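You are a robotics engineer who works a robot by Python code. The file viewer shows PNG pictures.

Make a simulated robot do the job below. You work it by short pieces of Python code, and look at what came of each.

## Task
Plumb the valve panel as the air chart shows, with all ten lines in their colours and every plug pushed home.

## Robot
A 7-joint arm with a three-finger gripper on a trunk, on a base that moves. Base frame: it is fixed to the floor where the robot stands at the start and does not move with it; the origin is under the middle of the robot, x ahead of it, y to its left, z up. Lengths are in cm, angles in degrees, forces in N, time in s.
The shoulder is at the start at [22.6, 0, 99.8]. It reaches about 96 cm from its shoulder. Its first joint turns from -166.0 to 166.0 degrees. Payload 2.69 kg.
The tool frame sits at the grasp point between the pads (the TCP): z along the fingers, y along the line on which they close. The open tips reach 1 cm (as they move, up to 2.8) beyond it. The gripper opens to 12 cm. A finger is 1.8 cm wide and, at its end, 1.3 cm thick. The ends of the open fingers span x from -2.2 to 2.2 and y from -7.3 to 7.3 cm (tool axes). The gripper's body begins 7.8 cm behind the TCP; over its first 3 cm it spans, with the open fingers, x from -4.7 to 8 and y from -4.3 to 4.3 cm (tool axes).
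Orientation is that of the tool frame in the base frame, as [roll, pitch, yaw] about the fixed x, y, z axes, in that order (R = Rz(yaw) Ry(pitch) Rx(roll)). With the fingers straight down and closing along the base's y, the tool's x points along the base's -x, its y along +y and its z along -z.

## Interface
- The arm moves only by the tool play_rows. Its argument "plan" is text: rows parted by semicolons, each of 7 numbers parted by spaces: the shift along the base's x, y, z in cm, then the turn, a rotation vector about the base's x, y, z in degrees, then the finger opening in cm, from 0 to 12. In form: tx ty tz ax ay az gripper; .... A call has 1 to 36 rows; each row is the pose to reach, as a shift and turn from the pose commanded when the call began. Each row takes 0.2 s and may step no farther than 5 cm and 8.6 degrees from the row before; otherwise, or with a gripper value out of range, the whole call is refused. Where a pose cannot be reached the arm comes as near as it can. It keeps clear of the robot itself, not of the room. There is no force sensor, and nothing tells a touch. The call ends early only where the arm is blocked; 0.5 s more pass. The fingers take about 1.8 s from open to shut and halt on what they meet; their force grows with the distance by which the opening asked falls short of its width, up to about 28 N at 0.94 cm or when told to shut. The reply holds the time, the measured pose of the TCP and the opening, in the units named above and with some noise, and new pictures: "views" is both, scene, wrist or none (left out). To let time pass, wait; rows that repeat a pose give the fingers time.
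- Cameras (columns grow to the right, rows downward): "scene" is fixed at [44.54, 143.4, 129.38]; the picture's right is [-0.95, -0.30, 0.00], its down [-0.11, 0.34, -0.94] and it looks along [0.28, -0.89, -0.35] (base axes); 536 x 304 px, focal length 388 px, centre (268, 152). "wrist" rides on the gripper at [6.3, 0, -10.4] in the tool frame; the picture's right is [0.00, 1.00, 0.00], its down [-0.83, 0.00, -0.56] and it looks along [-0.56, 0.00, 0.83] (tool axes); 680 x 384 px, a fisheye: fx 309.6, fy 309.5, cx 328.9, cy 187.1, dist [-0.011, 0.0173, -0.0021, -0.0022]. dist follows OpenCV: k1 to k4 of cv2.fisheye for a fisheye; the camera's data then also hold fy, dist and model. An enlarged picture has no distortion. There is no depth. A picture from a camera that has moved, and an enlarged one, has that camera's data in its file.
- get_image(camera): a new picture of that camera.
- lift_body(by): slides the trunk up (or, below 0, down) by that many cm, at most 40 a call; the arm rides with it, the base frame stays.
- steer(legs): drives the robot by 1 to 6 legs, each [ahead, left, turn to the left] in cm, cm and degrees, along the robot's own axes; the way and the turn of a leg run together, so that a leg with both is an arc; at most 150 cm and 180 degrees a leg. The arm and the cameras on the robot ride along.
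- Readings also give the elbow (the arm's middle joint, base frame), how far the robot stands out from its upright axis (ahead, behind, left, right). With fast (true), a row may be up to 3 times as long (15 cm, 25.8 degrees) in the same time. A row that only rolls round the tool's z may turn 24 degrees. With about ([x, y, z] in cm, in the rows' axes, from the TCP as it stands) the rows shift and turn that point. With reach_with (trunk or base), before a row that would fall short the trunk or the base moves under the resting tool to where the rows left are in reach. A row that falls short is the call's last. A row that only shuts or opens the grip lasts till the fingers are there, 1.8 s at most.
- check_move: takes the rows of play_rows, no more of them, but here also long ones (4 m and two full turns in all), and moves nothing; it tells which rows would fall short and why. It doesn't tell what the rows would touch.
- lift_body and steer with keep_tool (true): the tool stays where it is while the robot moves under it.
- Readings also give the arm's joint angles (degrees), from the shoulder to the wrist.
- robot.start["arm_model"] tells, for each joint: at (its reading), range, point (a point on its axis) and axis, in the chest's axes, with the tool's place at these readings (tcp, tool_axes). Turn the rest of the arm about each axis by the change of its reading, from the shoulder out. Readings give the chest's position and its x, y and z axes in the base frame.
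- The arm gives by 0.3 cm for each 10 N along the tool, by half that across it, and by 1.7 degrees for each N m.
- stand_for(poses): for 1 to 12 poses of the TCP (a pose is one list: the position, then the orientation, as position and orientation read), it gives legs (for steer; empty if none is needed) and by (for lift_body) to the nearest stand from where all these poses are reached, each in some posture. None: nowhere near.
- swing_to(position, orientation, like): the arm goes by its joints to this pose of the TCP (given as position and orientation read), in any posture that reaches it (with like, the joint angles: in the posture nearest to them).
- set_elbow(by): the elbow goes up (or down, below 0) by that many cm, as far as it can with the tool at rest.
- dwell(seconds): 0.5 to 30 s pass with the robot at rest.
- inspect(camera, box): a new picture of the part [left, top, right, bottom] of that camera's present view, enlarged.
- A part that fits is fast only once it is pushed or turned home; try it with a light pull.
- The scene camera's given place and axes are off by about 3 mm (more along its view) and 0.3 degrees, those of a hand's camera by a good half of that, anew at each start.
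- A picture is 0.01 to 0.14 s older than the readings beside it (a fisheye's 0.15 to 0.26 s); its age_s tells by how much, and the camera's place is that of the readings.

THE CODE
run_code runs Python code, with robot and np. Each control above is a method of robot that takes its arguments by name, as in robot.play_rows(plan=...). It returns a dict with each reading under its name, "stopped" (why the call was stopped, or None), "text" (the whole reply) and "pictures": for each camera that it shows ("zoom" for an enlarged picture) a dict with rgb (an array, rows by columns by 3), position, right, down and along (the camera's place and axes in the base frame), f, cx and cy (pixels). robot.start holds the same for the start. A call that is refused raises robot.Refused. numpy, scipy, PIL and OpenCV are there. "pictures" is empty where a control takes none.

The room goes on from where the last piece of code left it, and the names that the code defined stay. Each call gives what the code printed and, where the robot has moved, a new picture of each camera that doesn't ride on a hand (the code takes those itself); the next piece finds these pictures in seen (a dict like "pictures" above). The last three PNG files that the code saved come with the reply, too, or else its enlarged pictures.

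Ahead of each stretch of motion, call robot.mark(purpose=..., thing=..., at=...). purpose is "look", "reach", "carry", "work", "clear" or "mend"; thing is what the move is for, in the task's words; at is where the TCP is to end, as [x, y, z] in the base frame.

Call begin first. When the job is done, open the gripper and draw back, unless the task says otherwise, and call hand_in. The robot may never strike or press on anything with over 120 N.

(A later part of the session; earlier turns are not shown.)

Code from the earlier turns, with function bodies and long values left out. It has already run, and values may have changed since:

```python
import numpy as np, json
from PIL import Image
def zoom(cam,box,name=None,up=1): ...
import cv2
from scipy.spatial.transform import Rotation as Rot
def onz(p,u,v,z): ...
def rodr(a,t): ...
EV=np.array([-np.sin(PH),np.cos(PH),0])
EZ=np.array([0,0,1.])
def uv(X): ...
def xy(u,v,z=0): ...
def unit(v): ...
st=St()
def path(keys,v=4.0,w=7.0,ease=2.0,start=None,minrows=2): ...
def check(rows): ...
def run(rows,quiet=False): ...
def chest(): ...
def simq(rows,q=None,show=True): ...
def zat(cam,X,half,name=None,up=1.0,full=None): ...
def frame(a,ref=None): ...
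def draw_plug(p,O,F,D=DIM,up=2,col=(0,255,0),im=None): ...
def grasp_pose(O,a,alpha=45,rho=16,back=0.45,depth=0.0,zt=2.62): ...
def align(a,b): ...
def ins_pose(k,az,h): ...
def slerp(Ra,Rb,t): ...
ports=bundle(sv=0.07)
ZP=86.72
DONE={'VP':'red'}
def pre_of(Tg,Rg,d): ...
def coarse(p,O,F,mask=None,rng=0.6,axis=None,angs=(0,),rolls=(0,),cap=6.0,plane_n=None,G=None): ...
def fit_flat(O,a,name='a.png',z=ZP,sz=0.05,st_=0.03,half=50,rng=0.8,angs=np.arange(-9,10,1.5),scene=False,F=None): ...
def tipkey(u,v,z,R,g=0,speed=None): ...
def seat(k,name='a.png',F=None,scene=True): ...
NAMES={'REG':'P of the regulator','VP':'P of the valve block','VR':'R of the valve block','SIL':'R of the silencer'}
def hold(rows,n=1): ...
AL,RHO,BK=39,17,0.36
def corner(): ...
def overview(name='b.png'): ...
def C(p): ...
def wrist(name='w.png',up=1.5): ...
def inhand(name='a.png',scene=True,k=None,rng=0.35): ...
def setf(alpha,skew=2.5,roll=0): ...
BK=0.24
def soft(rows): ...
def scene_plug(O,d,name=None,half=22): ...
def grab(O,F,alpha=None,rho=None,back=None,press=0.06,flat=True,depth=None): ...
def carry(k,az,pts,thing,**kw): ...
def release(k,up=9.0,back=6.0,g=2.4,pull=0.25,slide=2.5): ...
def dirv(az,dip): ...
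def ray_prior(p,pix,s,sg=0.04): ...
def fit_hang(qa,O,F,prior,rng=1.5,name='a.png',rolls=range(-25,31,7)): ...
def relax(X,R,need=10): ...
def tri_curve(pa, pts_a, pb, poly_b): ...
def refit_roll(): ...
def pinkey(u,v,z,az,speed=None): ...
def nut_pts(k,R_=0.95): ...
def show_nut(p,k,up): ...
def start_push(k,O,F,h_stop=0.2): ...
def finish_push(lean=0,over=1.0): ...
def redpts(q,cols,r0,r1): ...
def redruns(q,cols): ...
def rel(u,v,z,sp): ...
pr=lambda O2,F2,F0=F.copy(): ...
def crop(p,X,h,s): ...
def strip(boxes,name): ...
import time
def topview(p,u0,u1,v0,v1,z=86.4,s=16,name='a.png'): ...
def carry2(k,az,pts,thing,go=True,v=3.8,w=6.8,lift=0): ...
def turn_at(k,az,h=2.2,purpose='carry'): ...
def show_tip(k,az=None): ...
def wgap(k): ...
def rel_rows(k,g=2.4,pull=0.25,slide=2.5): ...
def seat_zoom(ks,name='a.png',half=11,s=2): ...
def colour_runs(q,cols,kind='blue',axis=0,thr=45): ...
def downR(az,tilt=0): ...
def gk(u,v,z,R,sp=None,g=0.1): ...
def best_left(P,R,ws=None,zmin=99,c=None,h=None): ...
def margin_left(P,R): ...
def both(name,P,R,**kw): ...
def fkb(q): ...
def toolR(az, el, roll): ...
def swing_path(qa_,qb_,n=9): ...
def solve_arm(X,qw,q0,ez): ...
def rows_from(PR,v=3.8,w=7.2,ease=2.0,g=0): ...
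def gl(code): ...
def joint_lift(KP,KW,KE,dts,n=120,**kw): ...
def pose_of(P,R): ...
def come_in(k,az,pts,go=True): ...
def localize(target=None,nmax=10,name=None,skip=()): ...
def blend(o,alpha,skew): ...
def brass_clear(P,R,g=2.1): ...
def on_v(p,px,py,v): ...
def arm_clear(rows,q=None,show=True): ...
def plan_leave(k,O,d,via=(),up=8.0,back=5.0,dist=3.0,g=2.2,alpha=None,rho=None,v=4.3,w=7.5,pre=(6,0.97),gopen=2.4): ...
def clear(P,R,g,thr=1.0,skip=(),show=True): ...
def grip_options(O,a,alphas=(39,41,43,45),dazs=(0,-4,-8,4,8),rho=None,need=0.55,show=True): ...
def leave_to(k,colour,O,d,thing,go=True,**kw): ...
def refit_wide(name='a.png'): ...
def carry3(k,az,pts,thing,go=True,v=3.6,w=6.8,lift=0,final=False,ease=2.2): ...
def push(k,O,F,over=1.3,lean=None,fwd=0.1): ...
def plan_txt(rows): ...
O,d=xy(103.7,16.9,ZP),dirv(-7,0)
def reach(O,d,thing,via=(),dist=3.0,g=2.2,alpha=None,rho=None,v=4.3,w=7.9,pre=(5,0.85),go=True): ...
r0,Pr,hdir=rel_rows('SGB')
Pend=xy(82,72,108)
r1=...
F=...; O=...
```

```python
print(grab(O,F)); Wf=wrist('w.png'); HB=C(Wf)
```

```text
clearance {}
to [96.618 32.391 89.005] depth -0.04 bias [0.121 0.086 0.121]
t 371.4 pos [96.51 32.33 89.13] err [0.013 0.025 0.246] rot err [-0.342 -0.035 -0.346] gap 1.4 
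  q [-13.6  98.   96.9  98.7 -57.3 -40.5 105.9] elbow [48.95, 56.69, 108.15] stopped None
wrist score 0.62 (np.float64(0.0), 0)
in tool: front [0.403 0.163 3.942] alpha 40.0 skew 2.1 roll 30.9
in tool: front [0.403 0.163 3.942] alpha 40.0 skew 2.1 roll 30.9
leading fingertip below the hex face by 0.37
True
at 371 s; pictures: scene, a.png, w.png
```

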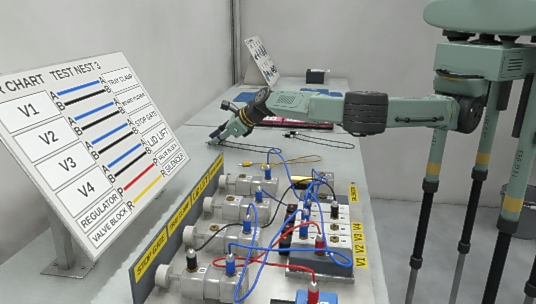

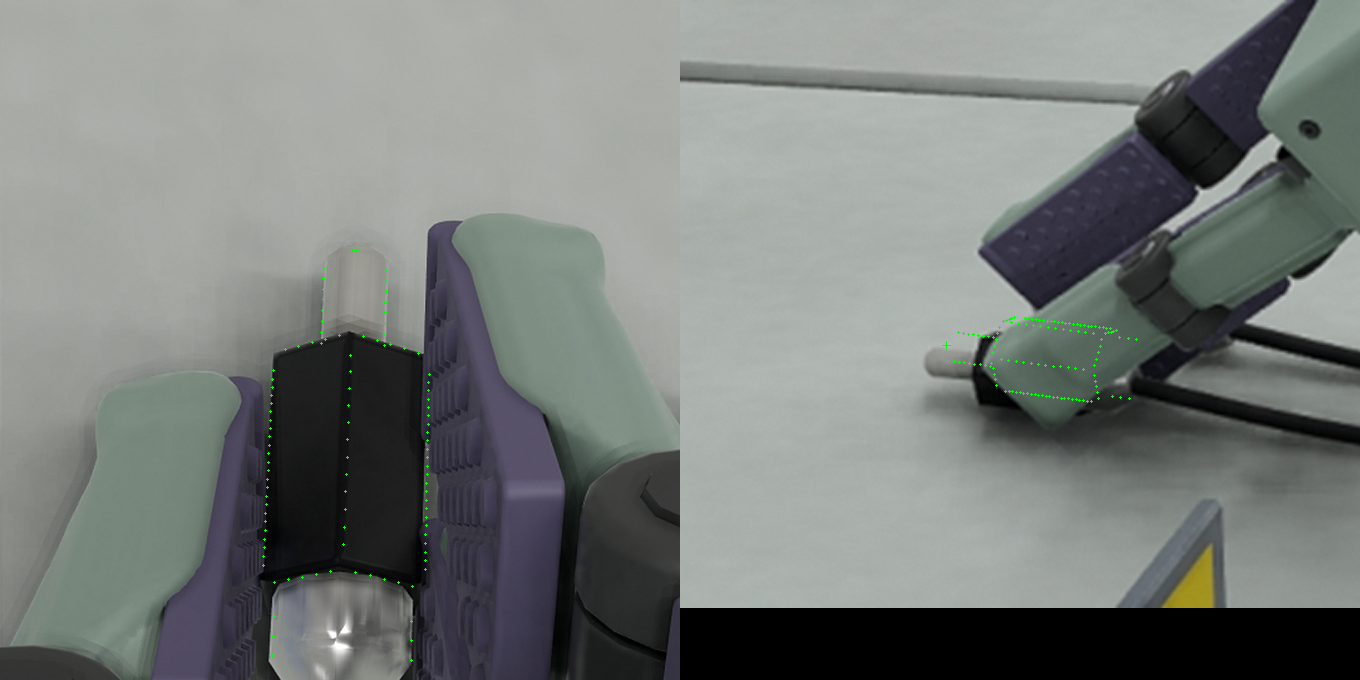

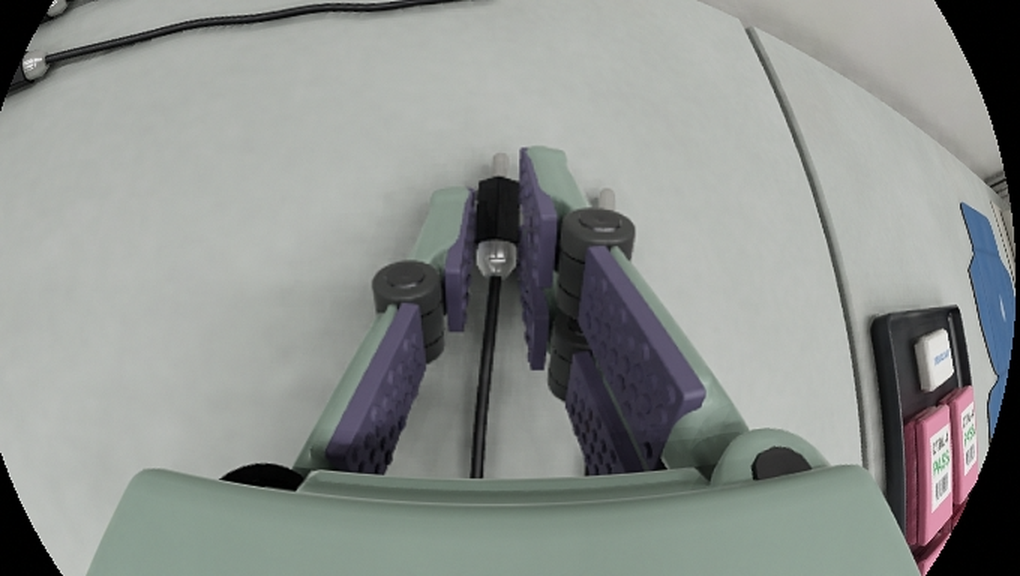

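```python
def lift_to(pts,thing,k,v=3.6,w=7.2,first=3.0,go=True):
    keys=[(st.CP+first*EZ,st.CR,0,2.2)]+[tipkey(*p[:3],p[3],speed=p[4] if len(p)>4 else None) for p in pts]
    rows=path(keys,v=v,w=w,ease=2.6); ok=check(rows); A=arm_clear(rows); bad={}
    if not ok: simq(rows)
    for p,R,g_ in rows[3::2]: bad.update(clear(p,R,1.45,thr=0.5,show=False))
    if bad: print('path passes close to',bad)
    if ok and go and not bad and min(list(A.values())+[9])>0.5:
        robot.mark(purpose='carry',thing=thing+' to port '+NAMES[k],at=[float(x) for x in ins_pose(k,5,2.3)[0]]); return run(rows)
    return False
Rt=toolR(-12,-2,150)
if lift_to([(101,18,100,toolR(-8,-30,45)),(96,21,116,toolR(-12,-15,85)),(89,27,131,toolR(-12,-3,125),3.0),(81,34,134,Rt,2.0)],'black line','V1B'):
    time.sleep(1.5); zoom('scene',[120,0,440,181],'b.png',2); wrist('w.png')
```

```text
26 rows: every row is in reach
arm clearance {} end elbow [ 47.  57. 104.]
t 377.1 pos [ 71.12  45.53 134.6 ] err [ 0.011 -0.016  0.195] rot err [-0.161  0.052  0.21 ] gap 1.4 
  q [-30.7  87.7  24.7 118.1 -66.8 -76.8  -1.9] elbow [37.84, 63.03, 104.5] stopped None
at 379 s; pictures: scene, b.png, w.png
```

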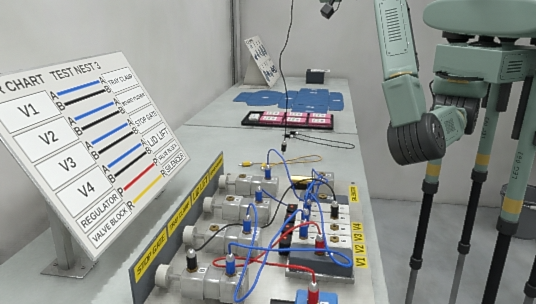

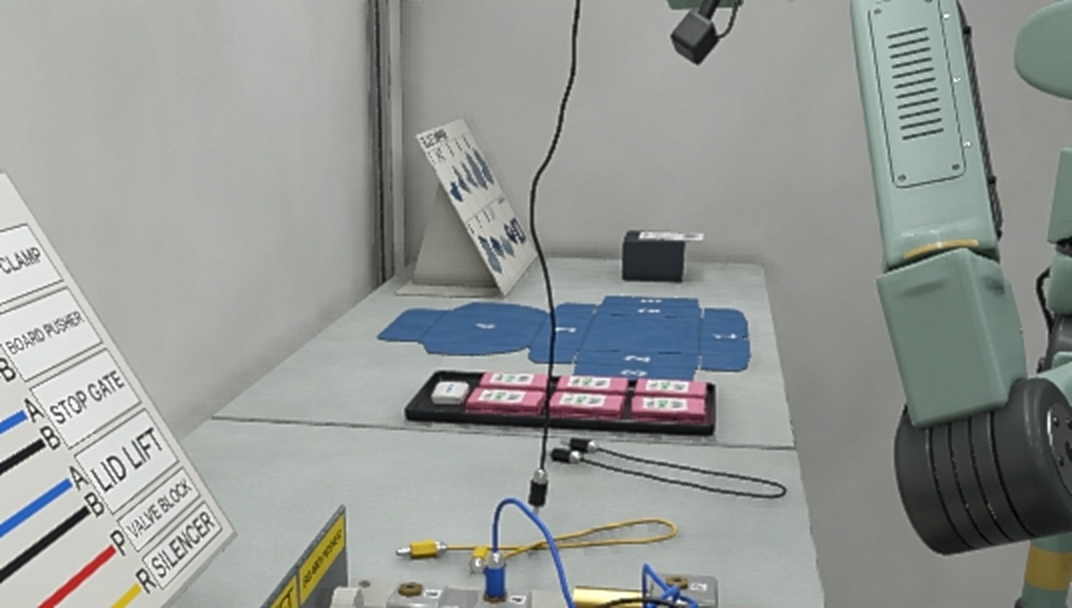

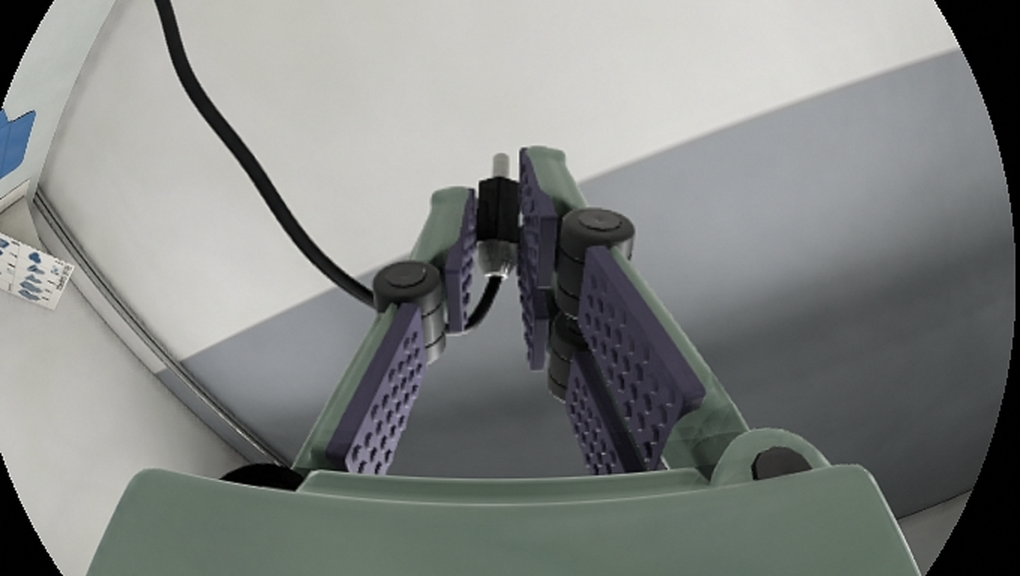

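```python
def hang_pos(v_):
    q=C(zoom('scene',[255,132,325,172])); im=q['rgb'].astype(int).sum(2)<150
    m=cv2.erode(im.astype(np.uint8),np.ones((16,22),np.uint8)); m[:45]=0; m[200:]=0; ys,xs=np.where(m)
    return (uv(on_v(q,xs.mean(),ys.mean(),v_)) if len(xs) else None),q
for i in range(6):
    p,q=hang_pos(30); print(p); time.sleep(0.2)
Image.fromarray(q['rgb']).resize((1072,608)).save('b.png')
```

```text
[75.007 30.    91.115]
[75.007 30.    91.115]
[75.007 30.    91.112]
[75.008 30.    91.118]
[75.008 30.    91.114]
[75.008 30.    91.114]
at 382 s; pictures: b.png
```

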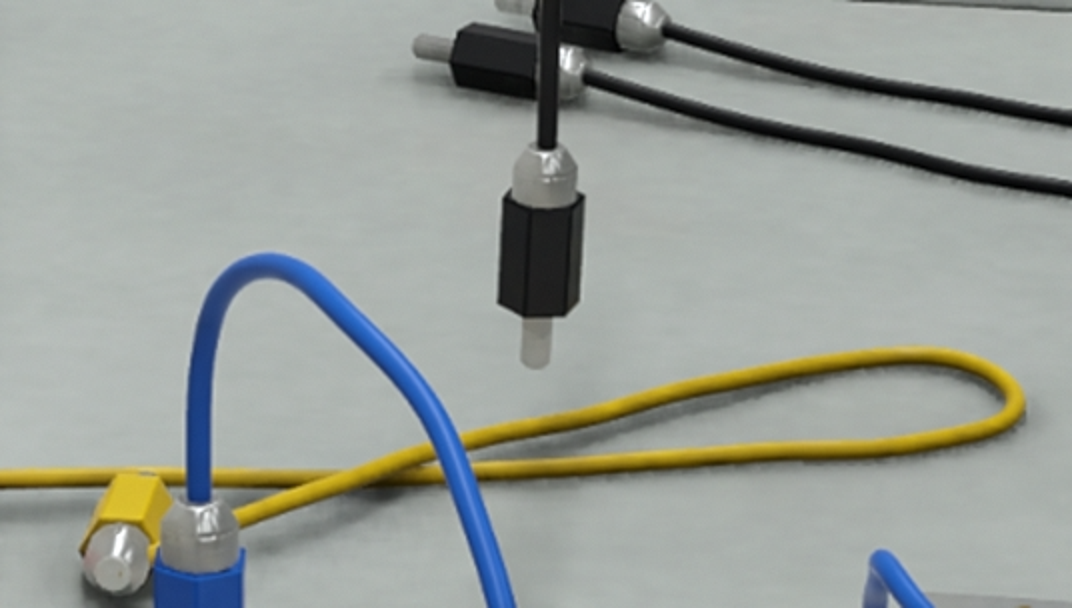

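```python
if carry3('V1B',3,[(81,35.5,130.5,0.03,1.8),(77.5,44,124,0.2,3.0),(71,58,115,0.55),(65,70,106,0.88),(62.6,75,99,1.0)],'black line',final=True):
    O,F=inhand(k='V1B'); corner(); overview('b.png'); wrist('w.png')
```

```text
26 rows: every row is in reach
arm clearance {} end elbow [27. 58. 89.]
clearance {'finger/block': 0.13, 'finger/nutV1B': 0.7}
t 387.5 pos [48.53 83.13 97.1 ] err [ 0.098 -0.014  0.084] rot err [-0.04   0.009 -0.041] gap 1.4 
  q [-71.5  67.9  44.9  94.9 -83.  -96.8  18.2] elbow [14.22, 61.28, 91.44] stopped None
localize {'V1B': (0.002, 0.59), 'V2B': (0.008, 0.55), 'V4B': (0.021, 0.49), 'SIL': (0.027, 0.32)} 
  shift uv [-0.128 -0.021 -0.049] turn [0.044 0.12  0.096]
wrist score 0.66 (np.float64(0.0), 0)
in tool: front [0.422 0.18  3.873] alpha 39.4 skew 2.5 roll 30.5
wrist only: tip-hole [ 0.076 -0.05   1.08 ]
scene score 0.7 slide 0.19 tip -1.0 weight 39.8
fit O [50.817 83.616 93.742] axis [ 0.036  0.02  -0.999] q [(40, 72, 0.004), (27, 88, 0.008)] {}
in tool: front [0.353 0.181 4.022] alpha 37.7 skew 2.9 roll 30.6
tip-hole [ 0.262 -0.032  1.012] tilt [2.185 0.829]
leading fingertip below the hex face by 0.27
at 388 s; pictures: scene, a.png, b.png, w.png
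```

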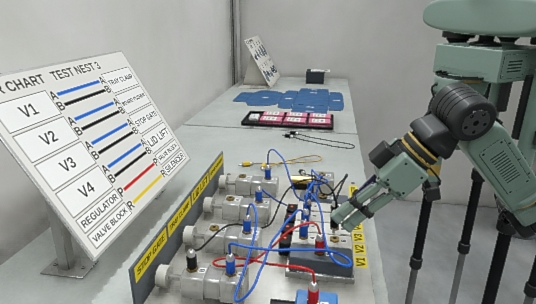

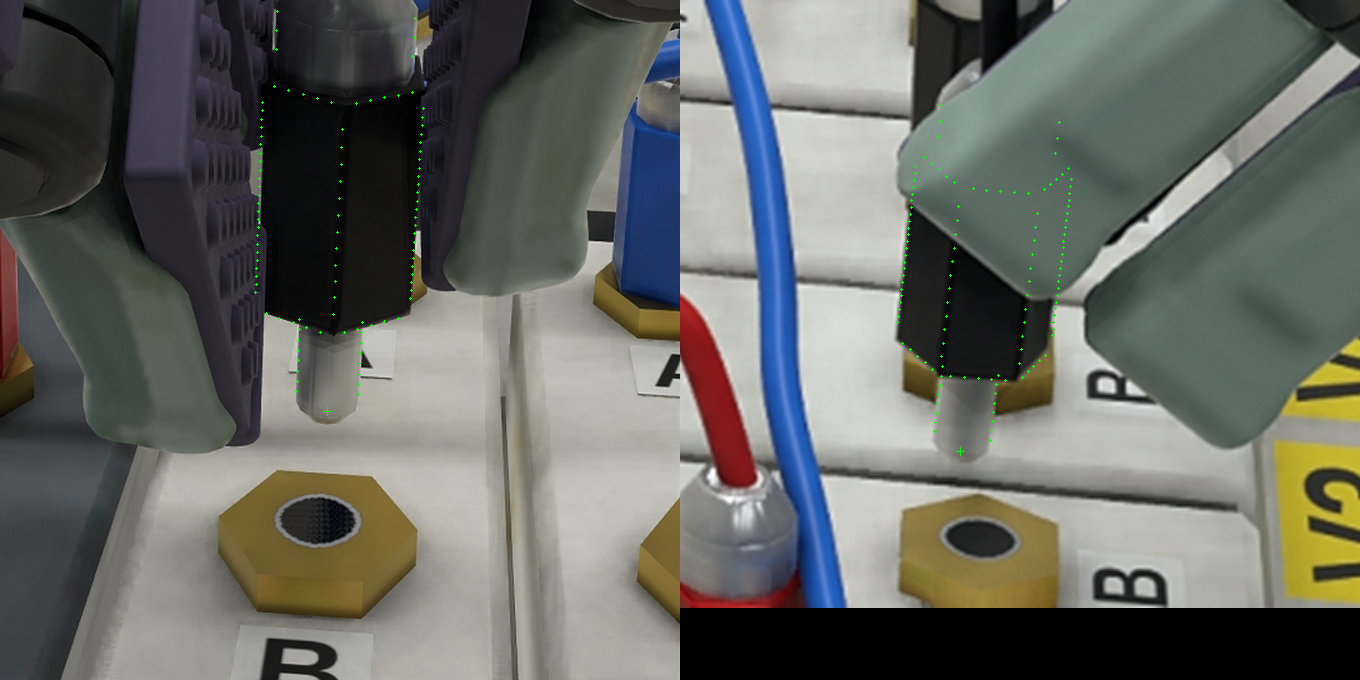

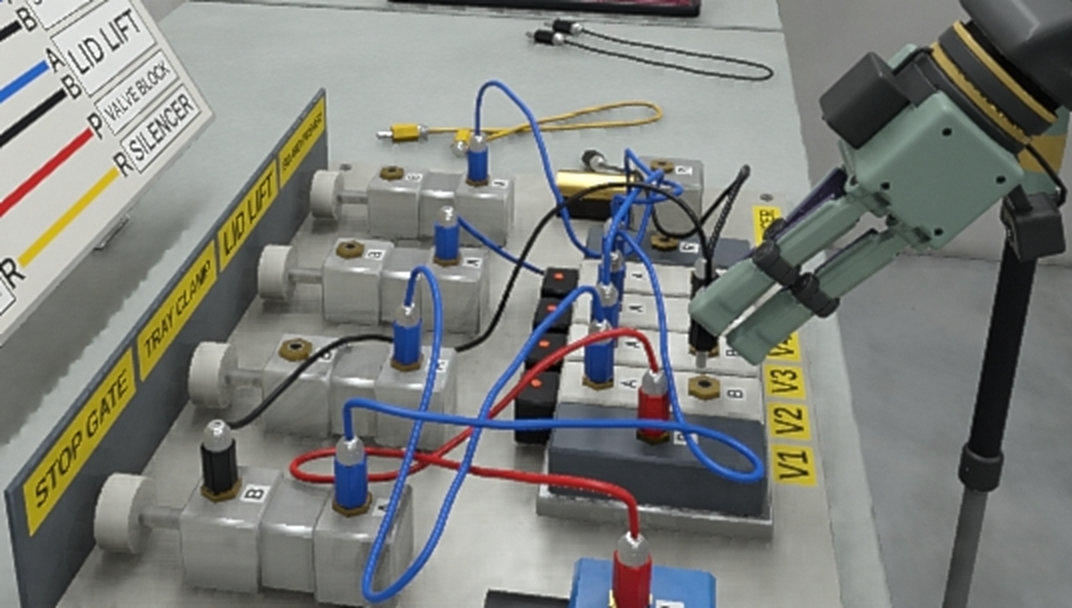

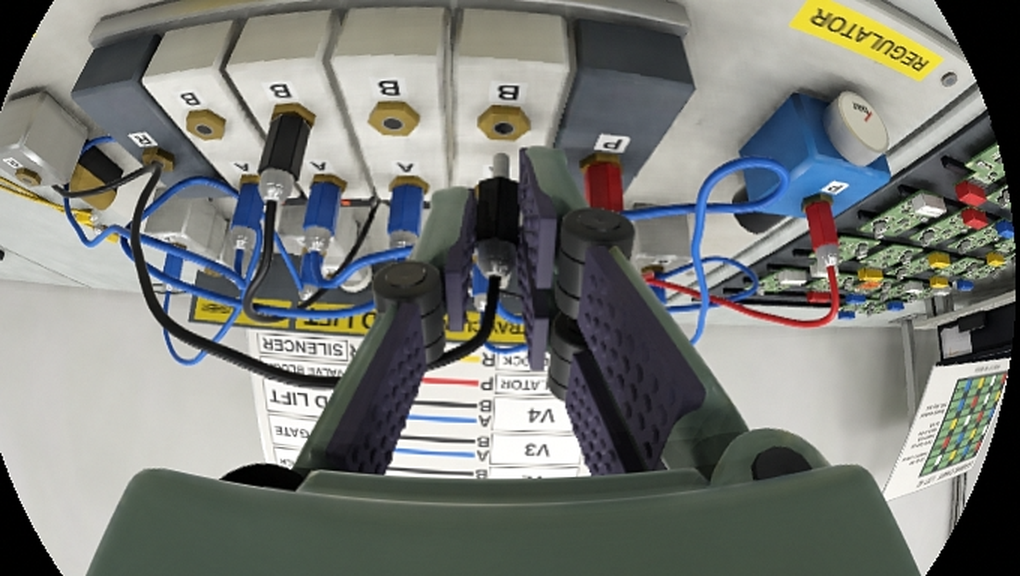

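```python
push('V1B',O,F); seat('V1B',name='b.png'); seat_zoom(['V1B','V1A']); print(st.gap)
Sy=C(zat('scene',xy(70,37,87),21,'w.png',2))
```

```text
leading fingertip below the hex face by 0.27
t 390.4 pos [48.37 83.19 94.65] err [-0.062 -0.054  1.157] rot err [ 0.789 -1.386 -0.168] gap 1.4 
  q [-72.1  65.4  46.2  95.3 -81.2 -96.5  19.5] elbow [14.08, 60.77, 89.8] stopped None
front by hand [-0.017  0.159 -0.174]
scene gap -0.13 score 0.71 roll -8
1.4
at 390 s; pictures: scene, b.png, a.png, w.png
```

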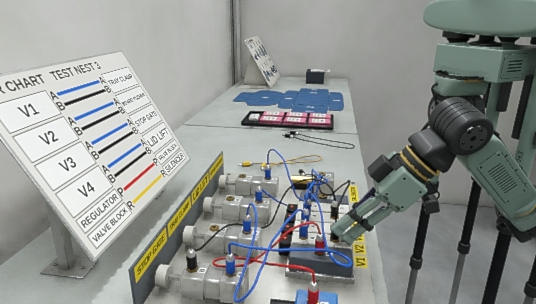

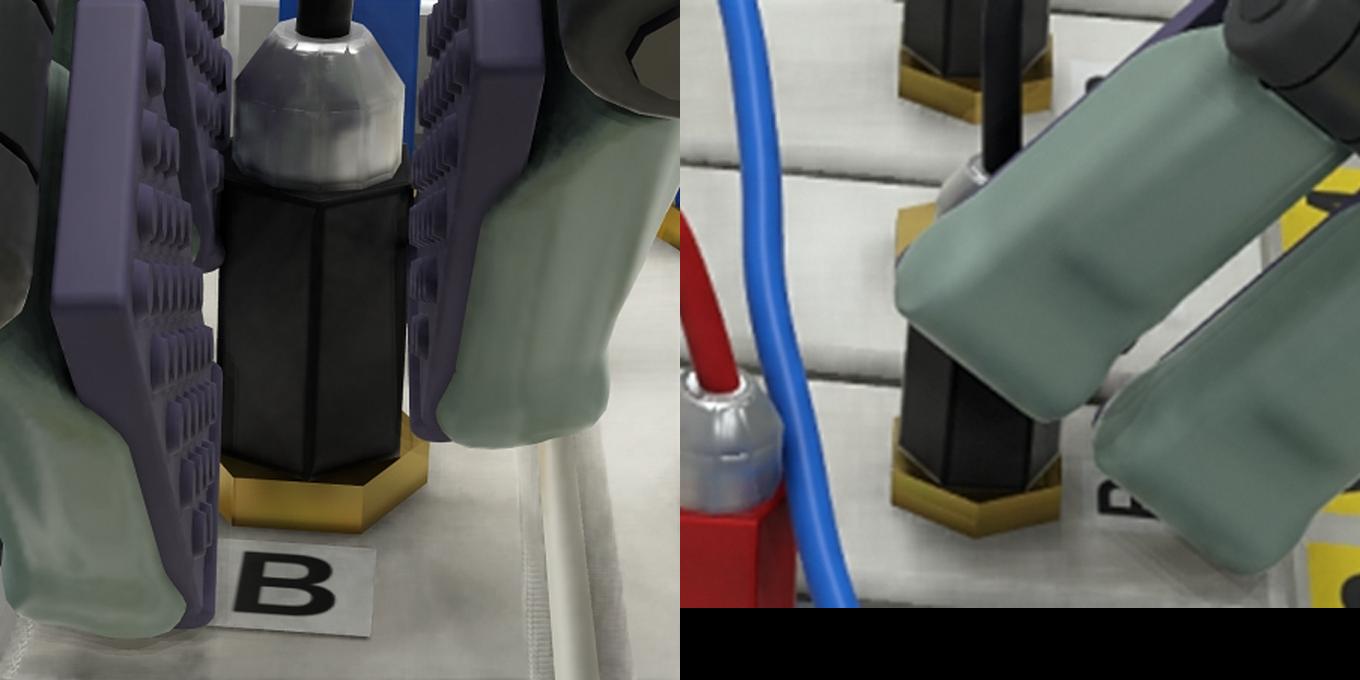

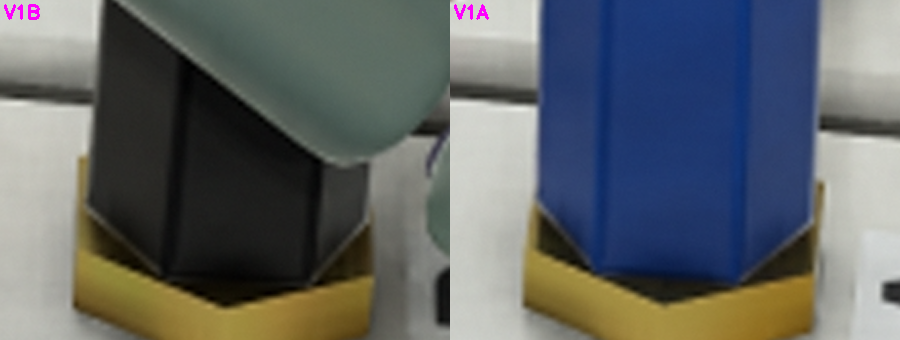

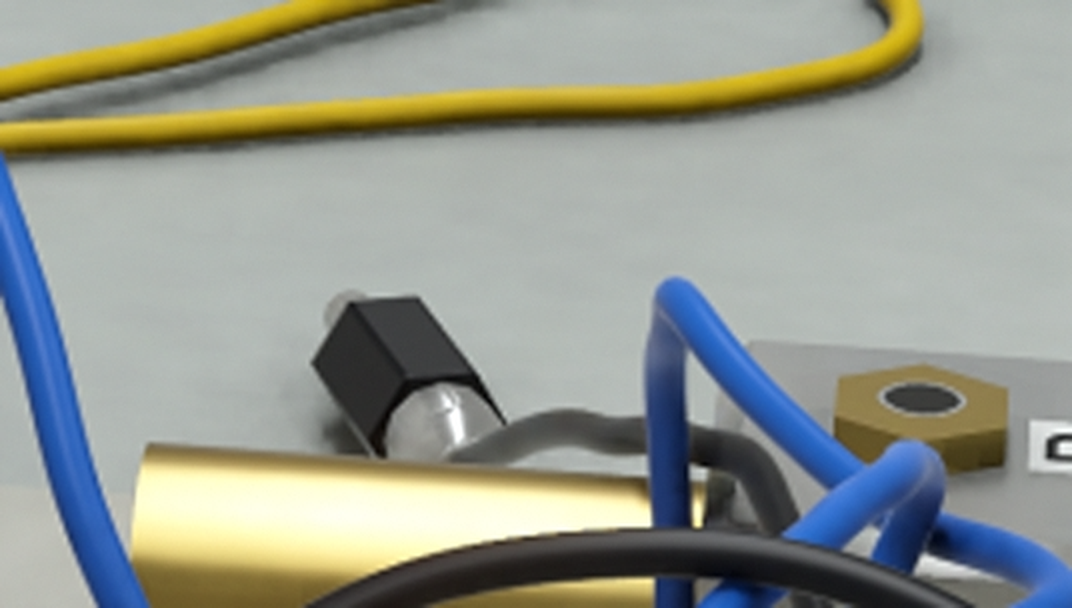

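```python
O=onz(Sy,191,180,ZP); B=onz(Sy,219,220,ZP); d=unit(O-B); print(uv(O),uv(B),np.degrees(np.arctan2(*uv(d)[1::-1])))
O1,F1,sc,an=coarse(Sy,O,frame(d),None,0.4,EZ,np.arange(-6,7,2),plane_n=EZ); print(sc,an,uv(O1),np.degrees(np.arctan2(*uv(F1[:,2])[1::-1]))); Image.fromarray(draw_plug(Sy,O1,F1,up=2)).save('b.png')
al,O2,a2,m=grip_options(O1,F1[:,2],alphas=(39,41,43,45,47,49),dazs=(0,-3))
```

```text
[71.255 35.747 86.72 ] [70.498 37.804 86.72 ] -69.78143642893951
0.6134451031684875 (np.int64(2), 0) [71.325 35.602 86.72 ] -67.78143642893951
alpha 47 turn 0 0.69 {'finger/panel': 0.79, 'box/silencer': 0.71, 'box/nutSIL': 0.69, 'body/brass': 1.37, 'box/brass': 0.98}
alpha 47 turn -3 0.86 {'finger/panel': 0.86, 'box/silencer': 0.88, 'box/nutSIL': 1.02, 'box/brass': 1.0}
alpha 49 turn 0 0.86 {'finger/panel': 0.86, 'box/silencer': 1.08, 'box/nutSIL': 1.06, 'box/brass': 1.22}
alpha 45 turn -3 0.51 {'finger/panel': 0.8, 'knuckle/silencer': 1.44, 'box/silencer': 0.51, 'box/nutSIL': 0.72, 'body/brass': 1.25, 'box/brass': 0.8}
at 390 s; pictures: b.png
```

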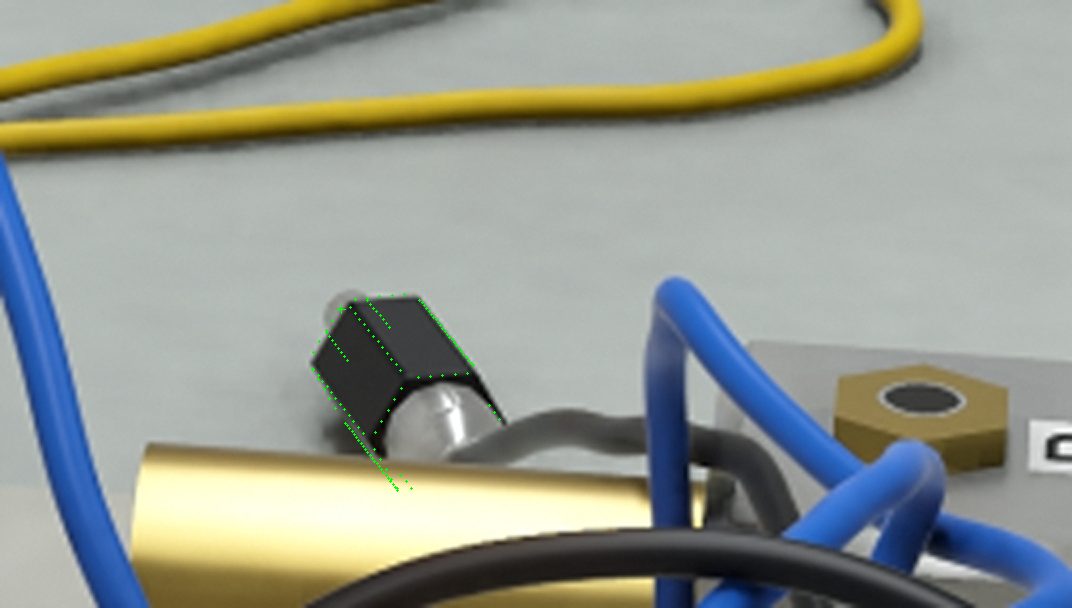

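```python
O,d=O1,F1[:,2]; DONE['V1B']='black'
r0,Pr,hdir=rel_rows('V1B',g=2.3); Pend=Pr+10*EZ-4*hdir-2*EV
r1=path([(Pr+2.5*EZ-2.5*hdir,st.Ral,2.3,1.6),(Pend,st.Ral,2.3,3.0)],ease=1.5,start=(Pr,st.Ral,2.3))
robot.mark(purpose='clear',thing='plug in port '+NAMES['V1B'],at=[float(x) for x in Pend]); run(r0+r1)
Sy=C(zat('scene',xy(70,37,87),21,None,2)); O1,F1,sc,an=coarse(Sy,O,frame(d),None,0.5,EZ,np.arange(-8,9,2),plane_n=EZ); print(sc,an,uv(O1)); O,d=O1,F1[:,2]
overview('b.png')
if reach(O,d,'other plug of the black line',via=[(xy(63,60,109),0.35),(xy(68,46,105),0.78)],alpha=46.5,pre=(6,0.97)):
    O,F=fit_flat(O,d,rng=1.2,angs=np.arange(-14,15,2)); wrist('w.png')
    al,O2,a2,m=grip_options(O,unit(F[:,2]*[1,1,0]),alphas=(43,45,46,47,48),dazs=(0,-2))
```

```text
t 393.7 pos [ 44.64  80.68 105.04] err [-0.03  -0.008 -0.003] rot err [ 0.055 -0.021 -0.179] gap 2.28 
  q [ -76.2   79.2   44.5   94.1  -94.6 -100.2   13.7] elbow [11.16, 61.61, 98.47] stopped None
0.6100232005119324 (np.int64(0), 0) [71.325 35.602 86.72 ]
clearance {'finger/panel': 0.76, 'box/silencer': 0.58, 'box/nutSIL': 0.56}
pick margin 26.8
25 rows: every row is in reach
arm clearance {} end elbow [ 34.  60. 100.]
t 398.7 pos [64.61 49.85 91.97] err [-0.013 -0.095  0.068] rot err [0.077 0.021 0.071] gap 2.28 
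  q [ -55.6   97.1   87.9  101.1 -142.   -78.5 -126.2] elbow [24.41, 64.88, 107.59] stopped None
fit O [65.194 45.54  86.745] axis [ 0.51  -0.859  0.034] q [(63, 88, 0.004)] {}
score 0.59 (np.int64(0), 0) uv [71.234 35.354 86.745] az -67.8 moved [-0.053 -0.259  0.025]
alpha 46 turn -2 0.68 {'finger/panel': 1.0, 'box/silencer': 0.68, 'box/nutSIL': 0.68, 'body/brass': 1.28, 'box/brass': 0.78}
alpha 47 turn 0 0.69 {'finger/panel': 1.0, 'box/silencer': 0.71, 'box/nutSIL': 0.69, 'body/brass': 1.35, 'box/brass': 0.89}
alpha 47 turn -2 0.85 {'finger/panel': 1.03, 'box/silencer': 0.85, 'box/nutSIL': 0.86, 'body/brass': 1.43, 'box/brass': 0.91}
alpha 48 turn 0 0.87 {'finger/panel': 1.03, 'box/silencer': 0.89, 'box/nutSIL': 0.87, 'body/brass': 1.49, 'box/brass': 1.02}
at 399 s; pictures: scene, b.png, a.png, w.png
```

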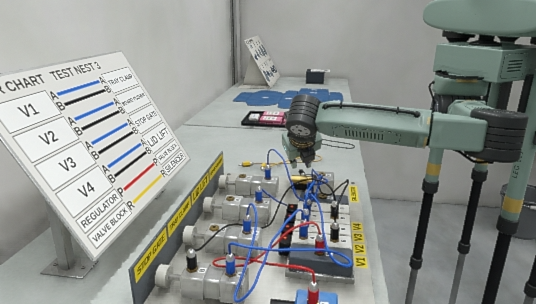

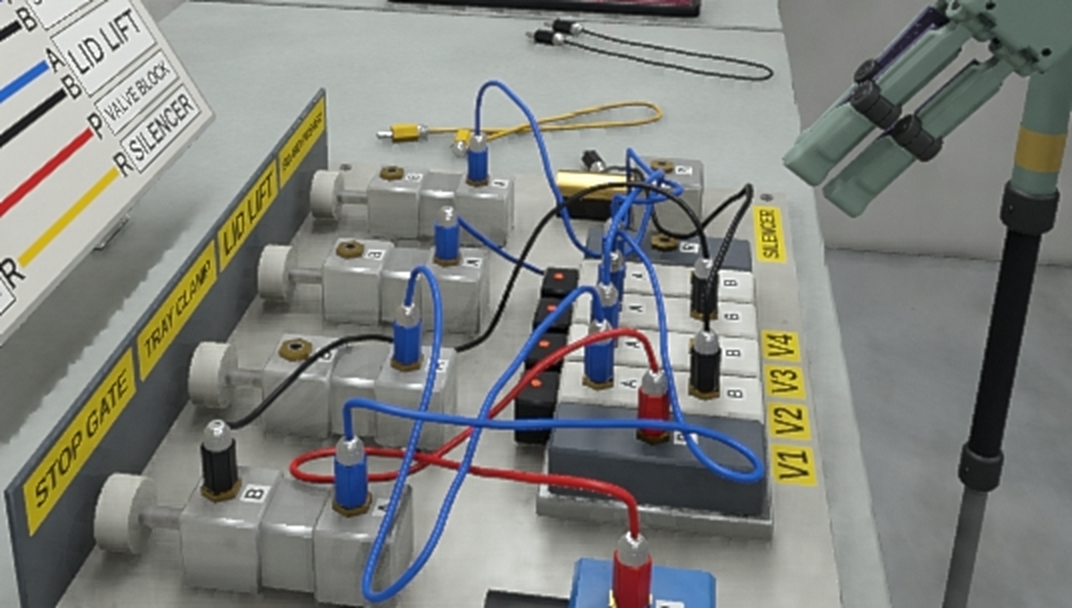

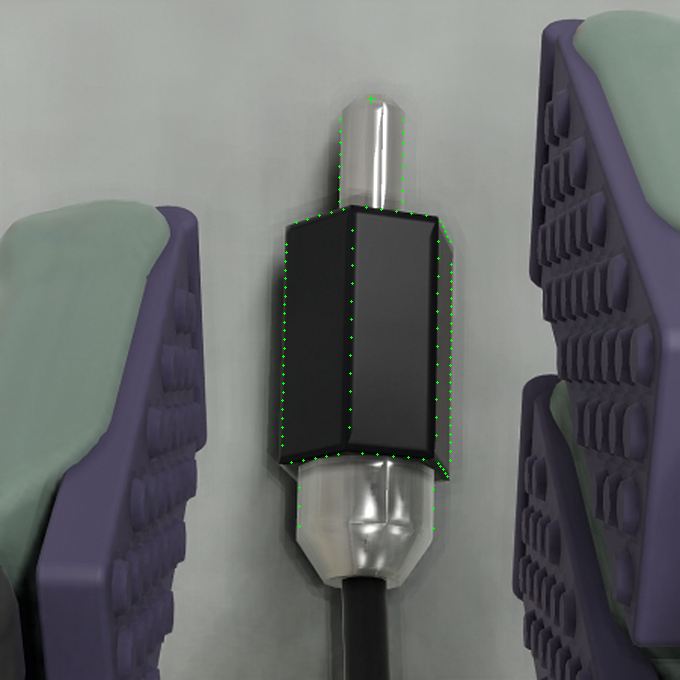

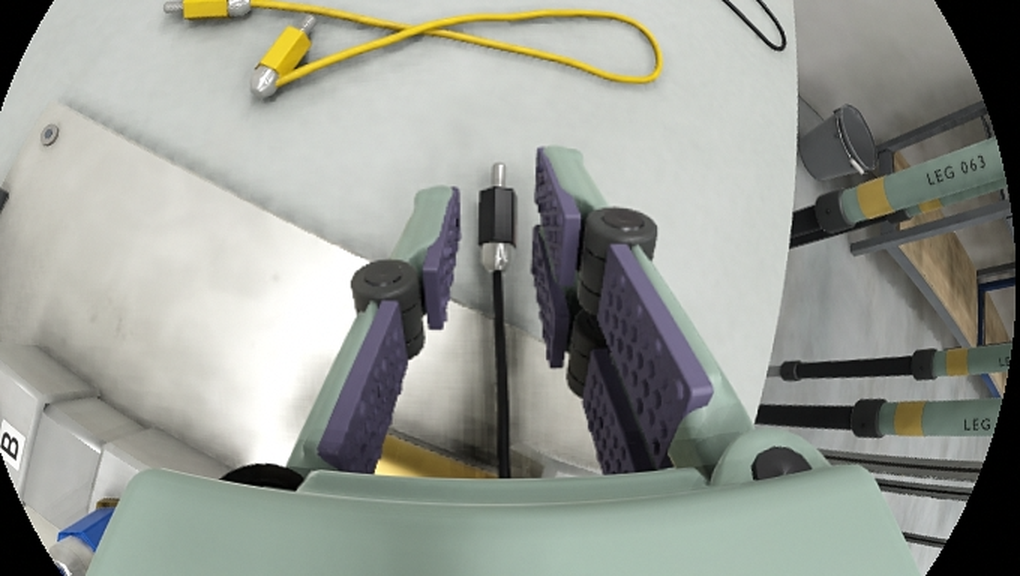

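```python
a=unit(F[:,2]*[1,1,0]); a2=dirv(-68.3,0); O2=O-1.5*a+1.5*a2
print(grab(O2,frame(a2),alpha=46.5,back=0.2))
```

```text
clearance {'box/nutSIL': 0.49}
to [64.217 48.618 89.07 ] depth 0.06 bias [ 0.083 -0.126  0.148]
t 400.8 pos [63.94 48.77 89.16] err [-0.194  0.026  0.239] rot err [-0.155  0.106  0.092] gap 1.48 
  q [ -56.2   95.4   90.7  103.9 -140.2  -75.9 -125.3] elbow [24.17, 64.56, 106.45] stopped None
wrist score 0.47 (np.float64(-3.0), -5)
in tool: front [ 0.676 -0.039  3.906] alpha 47.3 skew -1.0 roll 35.2
in tool: front [ 0.676 -0.039  3.906] alpha 47.3 skew -1.0 roll 35.2
leading fingertip below the hex face by 0.39
True
at 401 s; pictures: scene, a.png
```

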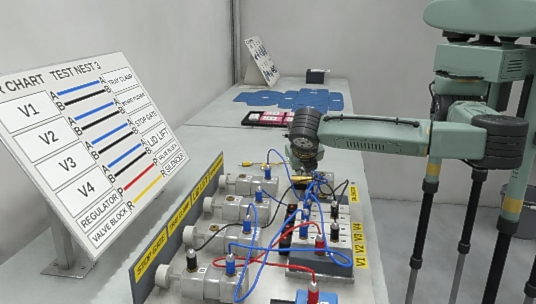

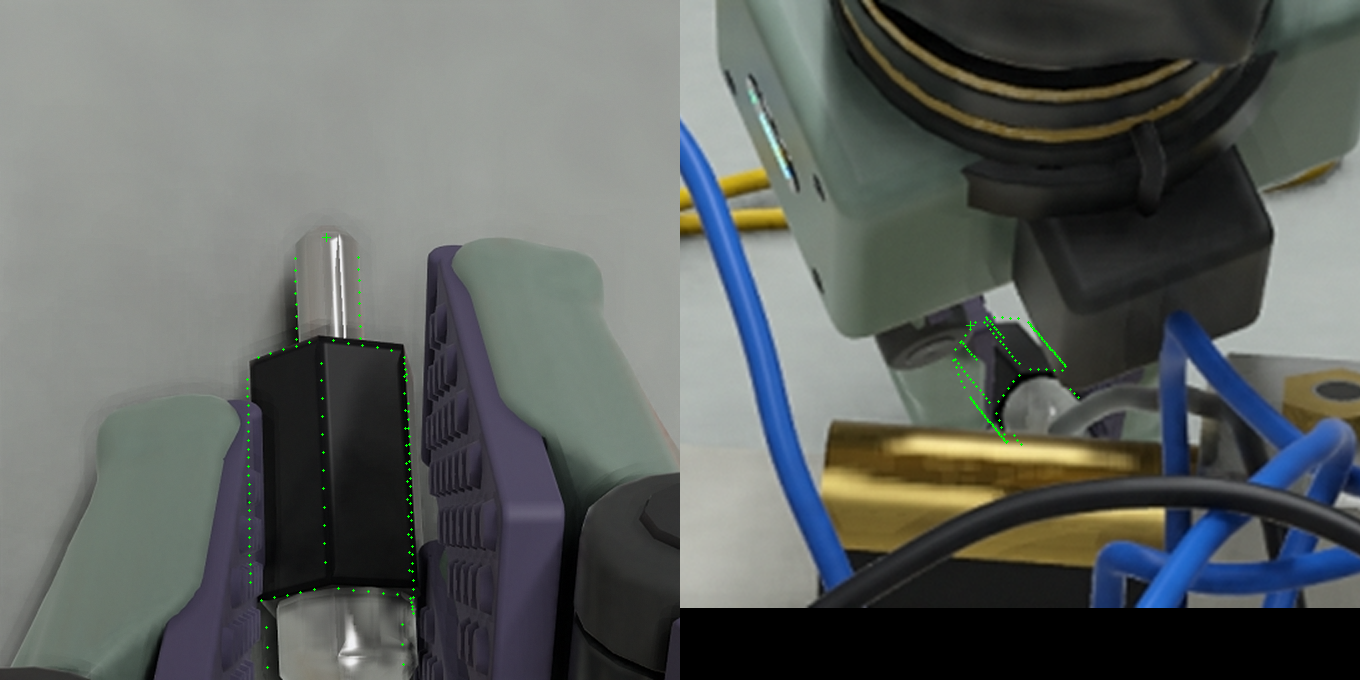

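```python
blend([0.56,0.01,4.0],46.8,-1.5)
if carry3('TCB',88,[(68,39,99,0.12),(65.5,47,111,0.45),(66,63,123,0.8)],'black line',lift=3):
    refit_wide('a.png'); print(st.gap); zoom('scene',[170,40,420,250],'b.png',2)
```

```text
26 rows: every row is in reach
arm clearance {} end elbow [ 20.  52. 125.]
clearance {'finger/TC': 0.11, 'finger/nutTCB': 0.6}
t 406.1 pos [ 54.49  68.74 125.05] err [ 0.006 -0.079  0.182] rot err [-0.008  0.169  0.136] gap 1.48 
  q [-73.3 114.9  48.6 121.7 -63.7 -97.4 -97.2] elbow [14.56, 58.5, 120.29] stopped None
search 0.62 (np.float64(-2.0), 0)
in tool: front [0.73  0.018 3.879] alpha 48.1 skew -2.8 roll 37.5
1.48
at 406 s; pictures: scene, a.png, b.png
```

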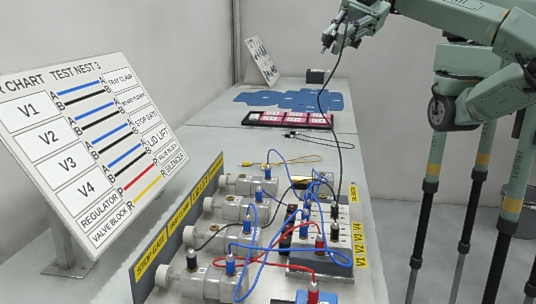

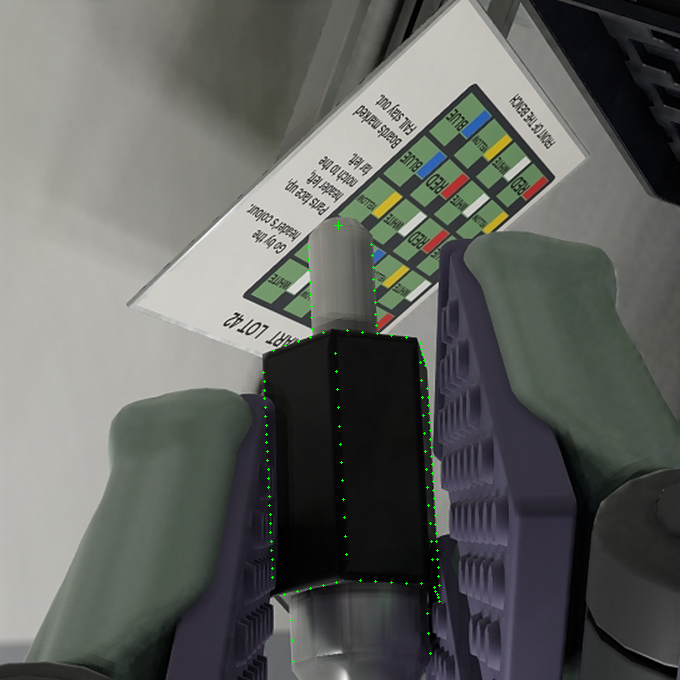

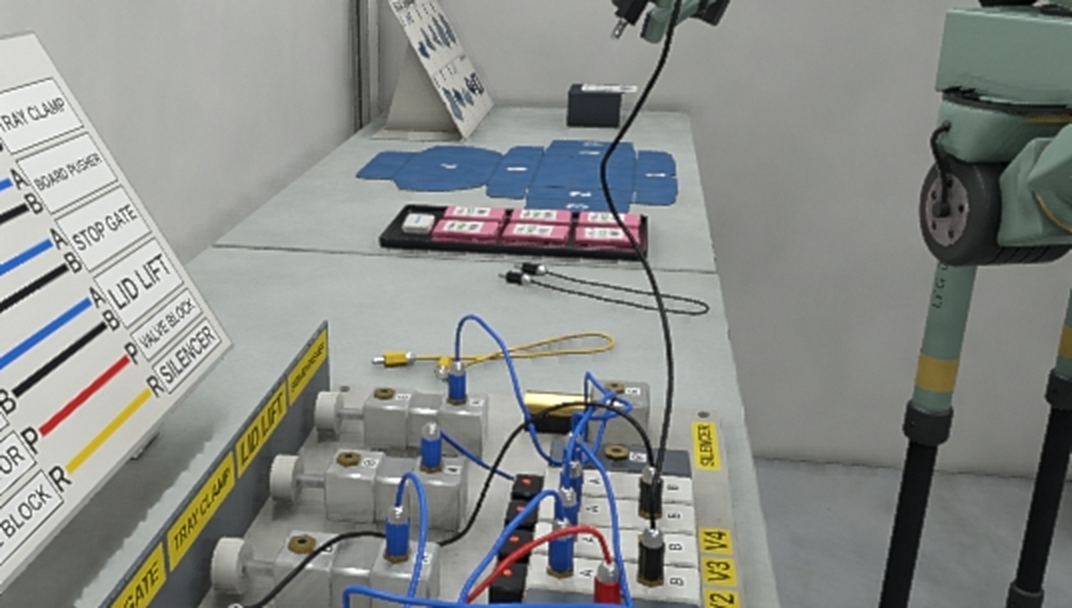

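```python
import inspect as _insp
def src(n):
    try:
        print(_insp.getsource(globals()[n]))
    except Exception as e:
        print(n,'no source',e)
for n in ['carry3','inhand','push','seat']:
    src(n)
```

```text
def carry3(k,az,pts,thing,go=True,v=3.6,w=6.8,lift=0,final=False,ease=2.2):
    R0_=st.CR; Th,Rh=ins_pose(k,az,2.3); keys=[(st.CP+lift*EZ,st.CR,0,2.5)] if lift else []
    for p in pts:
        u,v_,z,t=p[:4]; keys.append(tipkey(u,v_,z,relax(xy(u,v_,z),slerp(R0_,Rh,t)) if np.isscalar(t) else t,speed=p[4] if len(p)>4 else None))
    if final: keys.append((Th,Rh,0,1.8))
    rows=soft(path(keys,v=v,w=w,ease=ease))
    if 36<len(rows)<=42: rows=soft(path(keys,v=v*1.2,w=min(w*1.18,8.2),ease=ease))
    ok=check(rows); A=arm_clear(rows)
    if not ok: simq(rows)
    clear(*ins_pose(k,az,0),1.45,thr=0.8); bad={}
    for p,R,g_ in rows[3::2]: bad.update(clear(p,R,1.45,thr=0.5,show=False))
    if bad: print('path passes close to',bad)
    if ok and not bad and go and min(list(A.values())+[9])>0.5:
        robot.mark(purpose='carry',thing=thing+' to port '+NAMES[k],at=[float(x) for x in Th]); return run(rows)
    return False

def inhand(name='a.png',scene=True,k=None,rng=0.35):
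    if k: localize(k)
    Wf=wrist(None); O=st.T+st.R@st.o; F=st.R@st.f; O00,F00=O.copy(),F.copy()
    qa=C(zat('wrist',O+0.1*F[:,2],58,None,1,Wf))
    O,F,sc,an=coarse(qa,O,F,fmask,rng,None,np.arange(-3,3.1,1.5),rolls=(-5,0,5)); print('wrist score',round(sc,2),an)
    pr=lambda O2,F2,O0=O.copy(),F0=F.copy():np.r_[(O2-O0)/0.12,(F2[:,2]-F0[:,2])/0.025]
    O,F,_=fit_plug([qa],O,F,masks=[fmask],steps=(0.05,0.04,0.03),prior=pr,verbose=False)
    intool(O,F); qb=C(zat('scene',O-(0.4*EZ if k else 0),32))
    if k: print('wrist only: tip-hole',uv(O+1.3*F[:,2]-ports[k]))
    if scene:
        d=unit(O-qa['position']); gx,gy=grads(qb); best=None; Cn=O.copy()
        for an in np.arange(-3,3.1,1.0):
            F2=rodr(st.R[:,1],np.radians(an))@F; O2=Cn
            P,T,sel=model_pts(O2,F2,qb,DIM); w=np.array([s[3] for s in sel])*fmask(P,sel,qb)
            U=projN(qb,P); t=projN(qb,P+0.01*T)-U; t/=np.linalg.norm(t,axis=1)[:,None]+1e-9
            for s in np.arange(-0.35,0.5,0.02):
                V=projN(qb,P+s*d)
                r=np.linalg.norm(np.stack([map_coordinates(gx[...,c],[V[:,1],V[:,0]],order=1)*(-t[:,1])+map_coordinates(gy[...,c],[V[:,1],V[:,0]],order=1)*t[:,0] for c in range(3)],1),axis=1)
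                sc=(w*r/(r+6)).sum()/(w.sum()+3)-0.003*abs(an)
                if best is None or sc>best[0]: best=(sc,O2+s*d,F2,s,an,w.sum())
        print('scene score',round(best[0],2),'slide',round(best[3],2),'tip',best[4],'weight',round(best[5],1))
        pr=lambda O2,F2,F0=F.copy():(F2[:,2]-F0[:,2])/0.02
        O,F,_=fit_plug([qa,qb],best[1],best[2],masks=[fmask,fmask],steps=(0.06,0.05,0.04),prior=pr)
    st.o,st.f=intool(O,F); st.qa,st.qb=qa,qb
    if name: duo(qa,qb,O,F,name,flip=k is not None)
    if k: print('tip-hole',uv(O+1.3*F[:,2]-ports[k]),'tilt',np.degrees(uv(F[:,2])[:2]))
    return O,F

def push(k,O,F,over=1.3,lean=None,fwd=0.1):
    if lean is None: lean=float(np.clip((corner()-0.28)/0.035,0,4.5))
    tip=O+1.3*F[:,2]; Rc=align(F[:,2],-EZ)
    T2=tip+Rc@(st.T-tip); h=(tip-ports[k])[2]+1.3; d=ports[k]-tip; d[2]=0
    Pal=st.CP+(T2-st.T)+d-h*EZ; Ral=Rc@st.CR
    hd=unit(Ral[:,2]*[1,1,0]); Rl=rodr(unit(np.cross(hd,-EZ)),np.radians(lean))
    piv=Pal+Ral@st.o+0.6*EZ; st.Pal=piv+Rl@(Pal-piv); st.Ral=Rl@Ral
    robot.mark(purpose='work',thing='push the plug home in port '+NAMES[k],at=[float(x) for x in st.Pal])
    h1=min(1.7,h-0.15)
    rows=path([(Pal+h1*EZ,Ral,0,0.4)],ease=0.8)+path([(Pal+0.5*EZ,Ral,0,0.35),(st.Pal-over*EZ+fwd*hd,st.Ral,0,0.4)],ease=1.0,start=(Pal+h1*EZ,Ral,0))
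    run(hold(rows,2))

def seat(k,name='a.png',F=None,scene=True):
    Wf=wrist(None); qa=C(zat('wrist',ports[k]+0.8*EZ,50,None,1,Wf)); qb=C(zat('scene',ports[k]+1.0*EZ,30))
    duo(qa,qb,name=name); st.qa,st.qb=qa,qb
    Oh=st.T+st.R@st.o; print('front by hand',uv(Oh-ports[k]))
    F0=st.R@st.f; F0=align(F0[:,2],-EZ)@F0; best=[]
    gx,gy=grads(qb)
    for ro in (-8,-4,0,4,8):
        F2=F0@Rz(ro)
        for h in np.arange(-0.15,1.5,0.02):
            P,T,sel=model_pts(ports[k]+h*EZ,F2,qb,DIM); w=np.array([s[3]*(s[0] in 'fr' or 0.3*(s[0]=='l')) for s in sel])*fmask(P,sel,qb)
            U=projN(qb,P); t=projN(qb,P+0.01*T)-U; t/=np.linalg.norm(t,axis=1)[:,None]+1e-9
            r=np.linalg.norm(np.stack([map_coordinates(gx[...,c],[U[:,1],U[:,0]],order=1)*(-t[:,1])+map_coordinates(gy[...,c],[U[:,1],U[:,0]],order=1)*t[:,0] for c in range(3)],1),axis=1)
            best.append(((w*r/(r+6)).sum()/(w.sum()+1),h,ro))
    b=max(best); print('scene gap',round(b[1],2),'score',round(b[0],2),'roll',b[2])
at 406 s; pictures: none, as the robot has not moved
```

```python
from PIL import Image
w=robot.get_image(camera='wrist'); s=robot.get_image(camera='scene')
Image.fromarray(w['pictures']['wrist']['rgb']).save('a.png')
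Image.fromarray(s['pictures']['scene']['rgb']).resize((1072,608),Image.LANCZOS).save('b.png')
print(w['text'])
```

```text
taken
at 406 s; pictures: a.png, b.png
```

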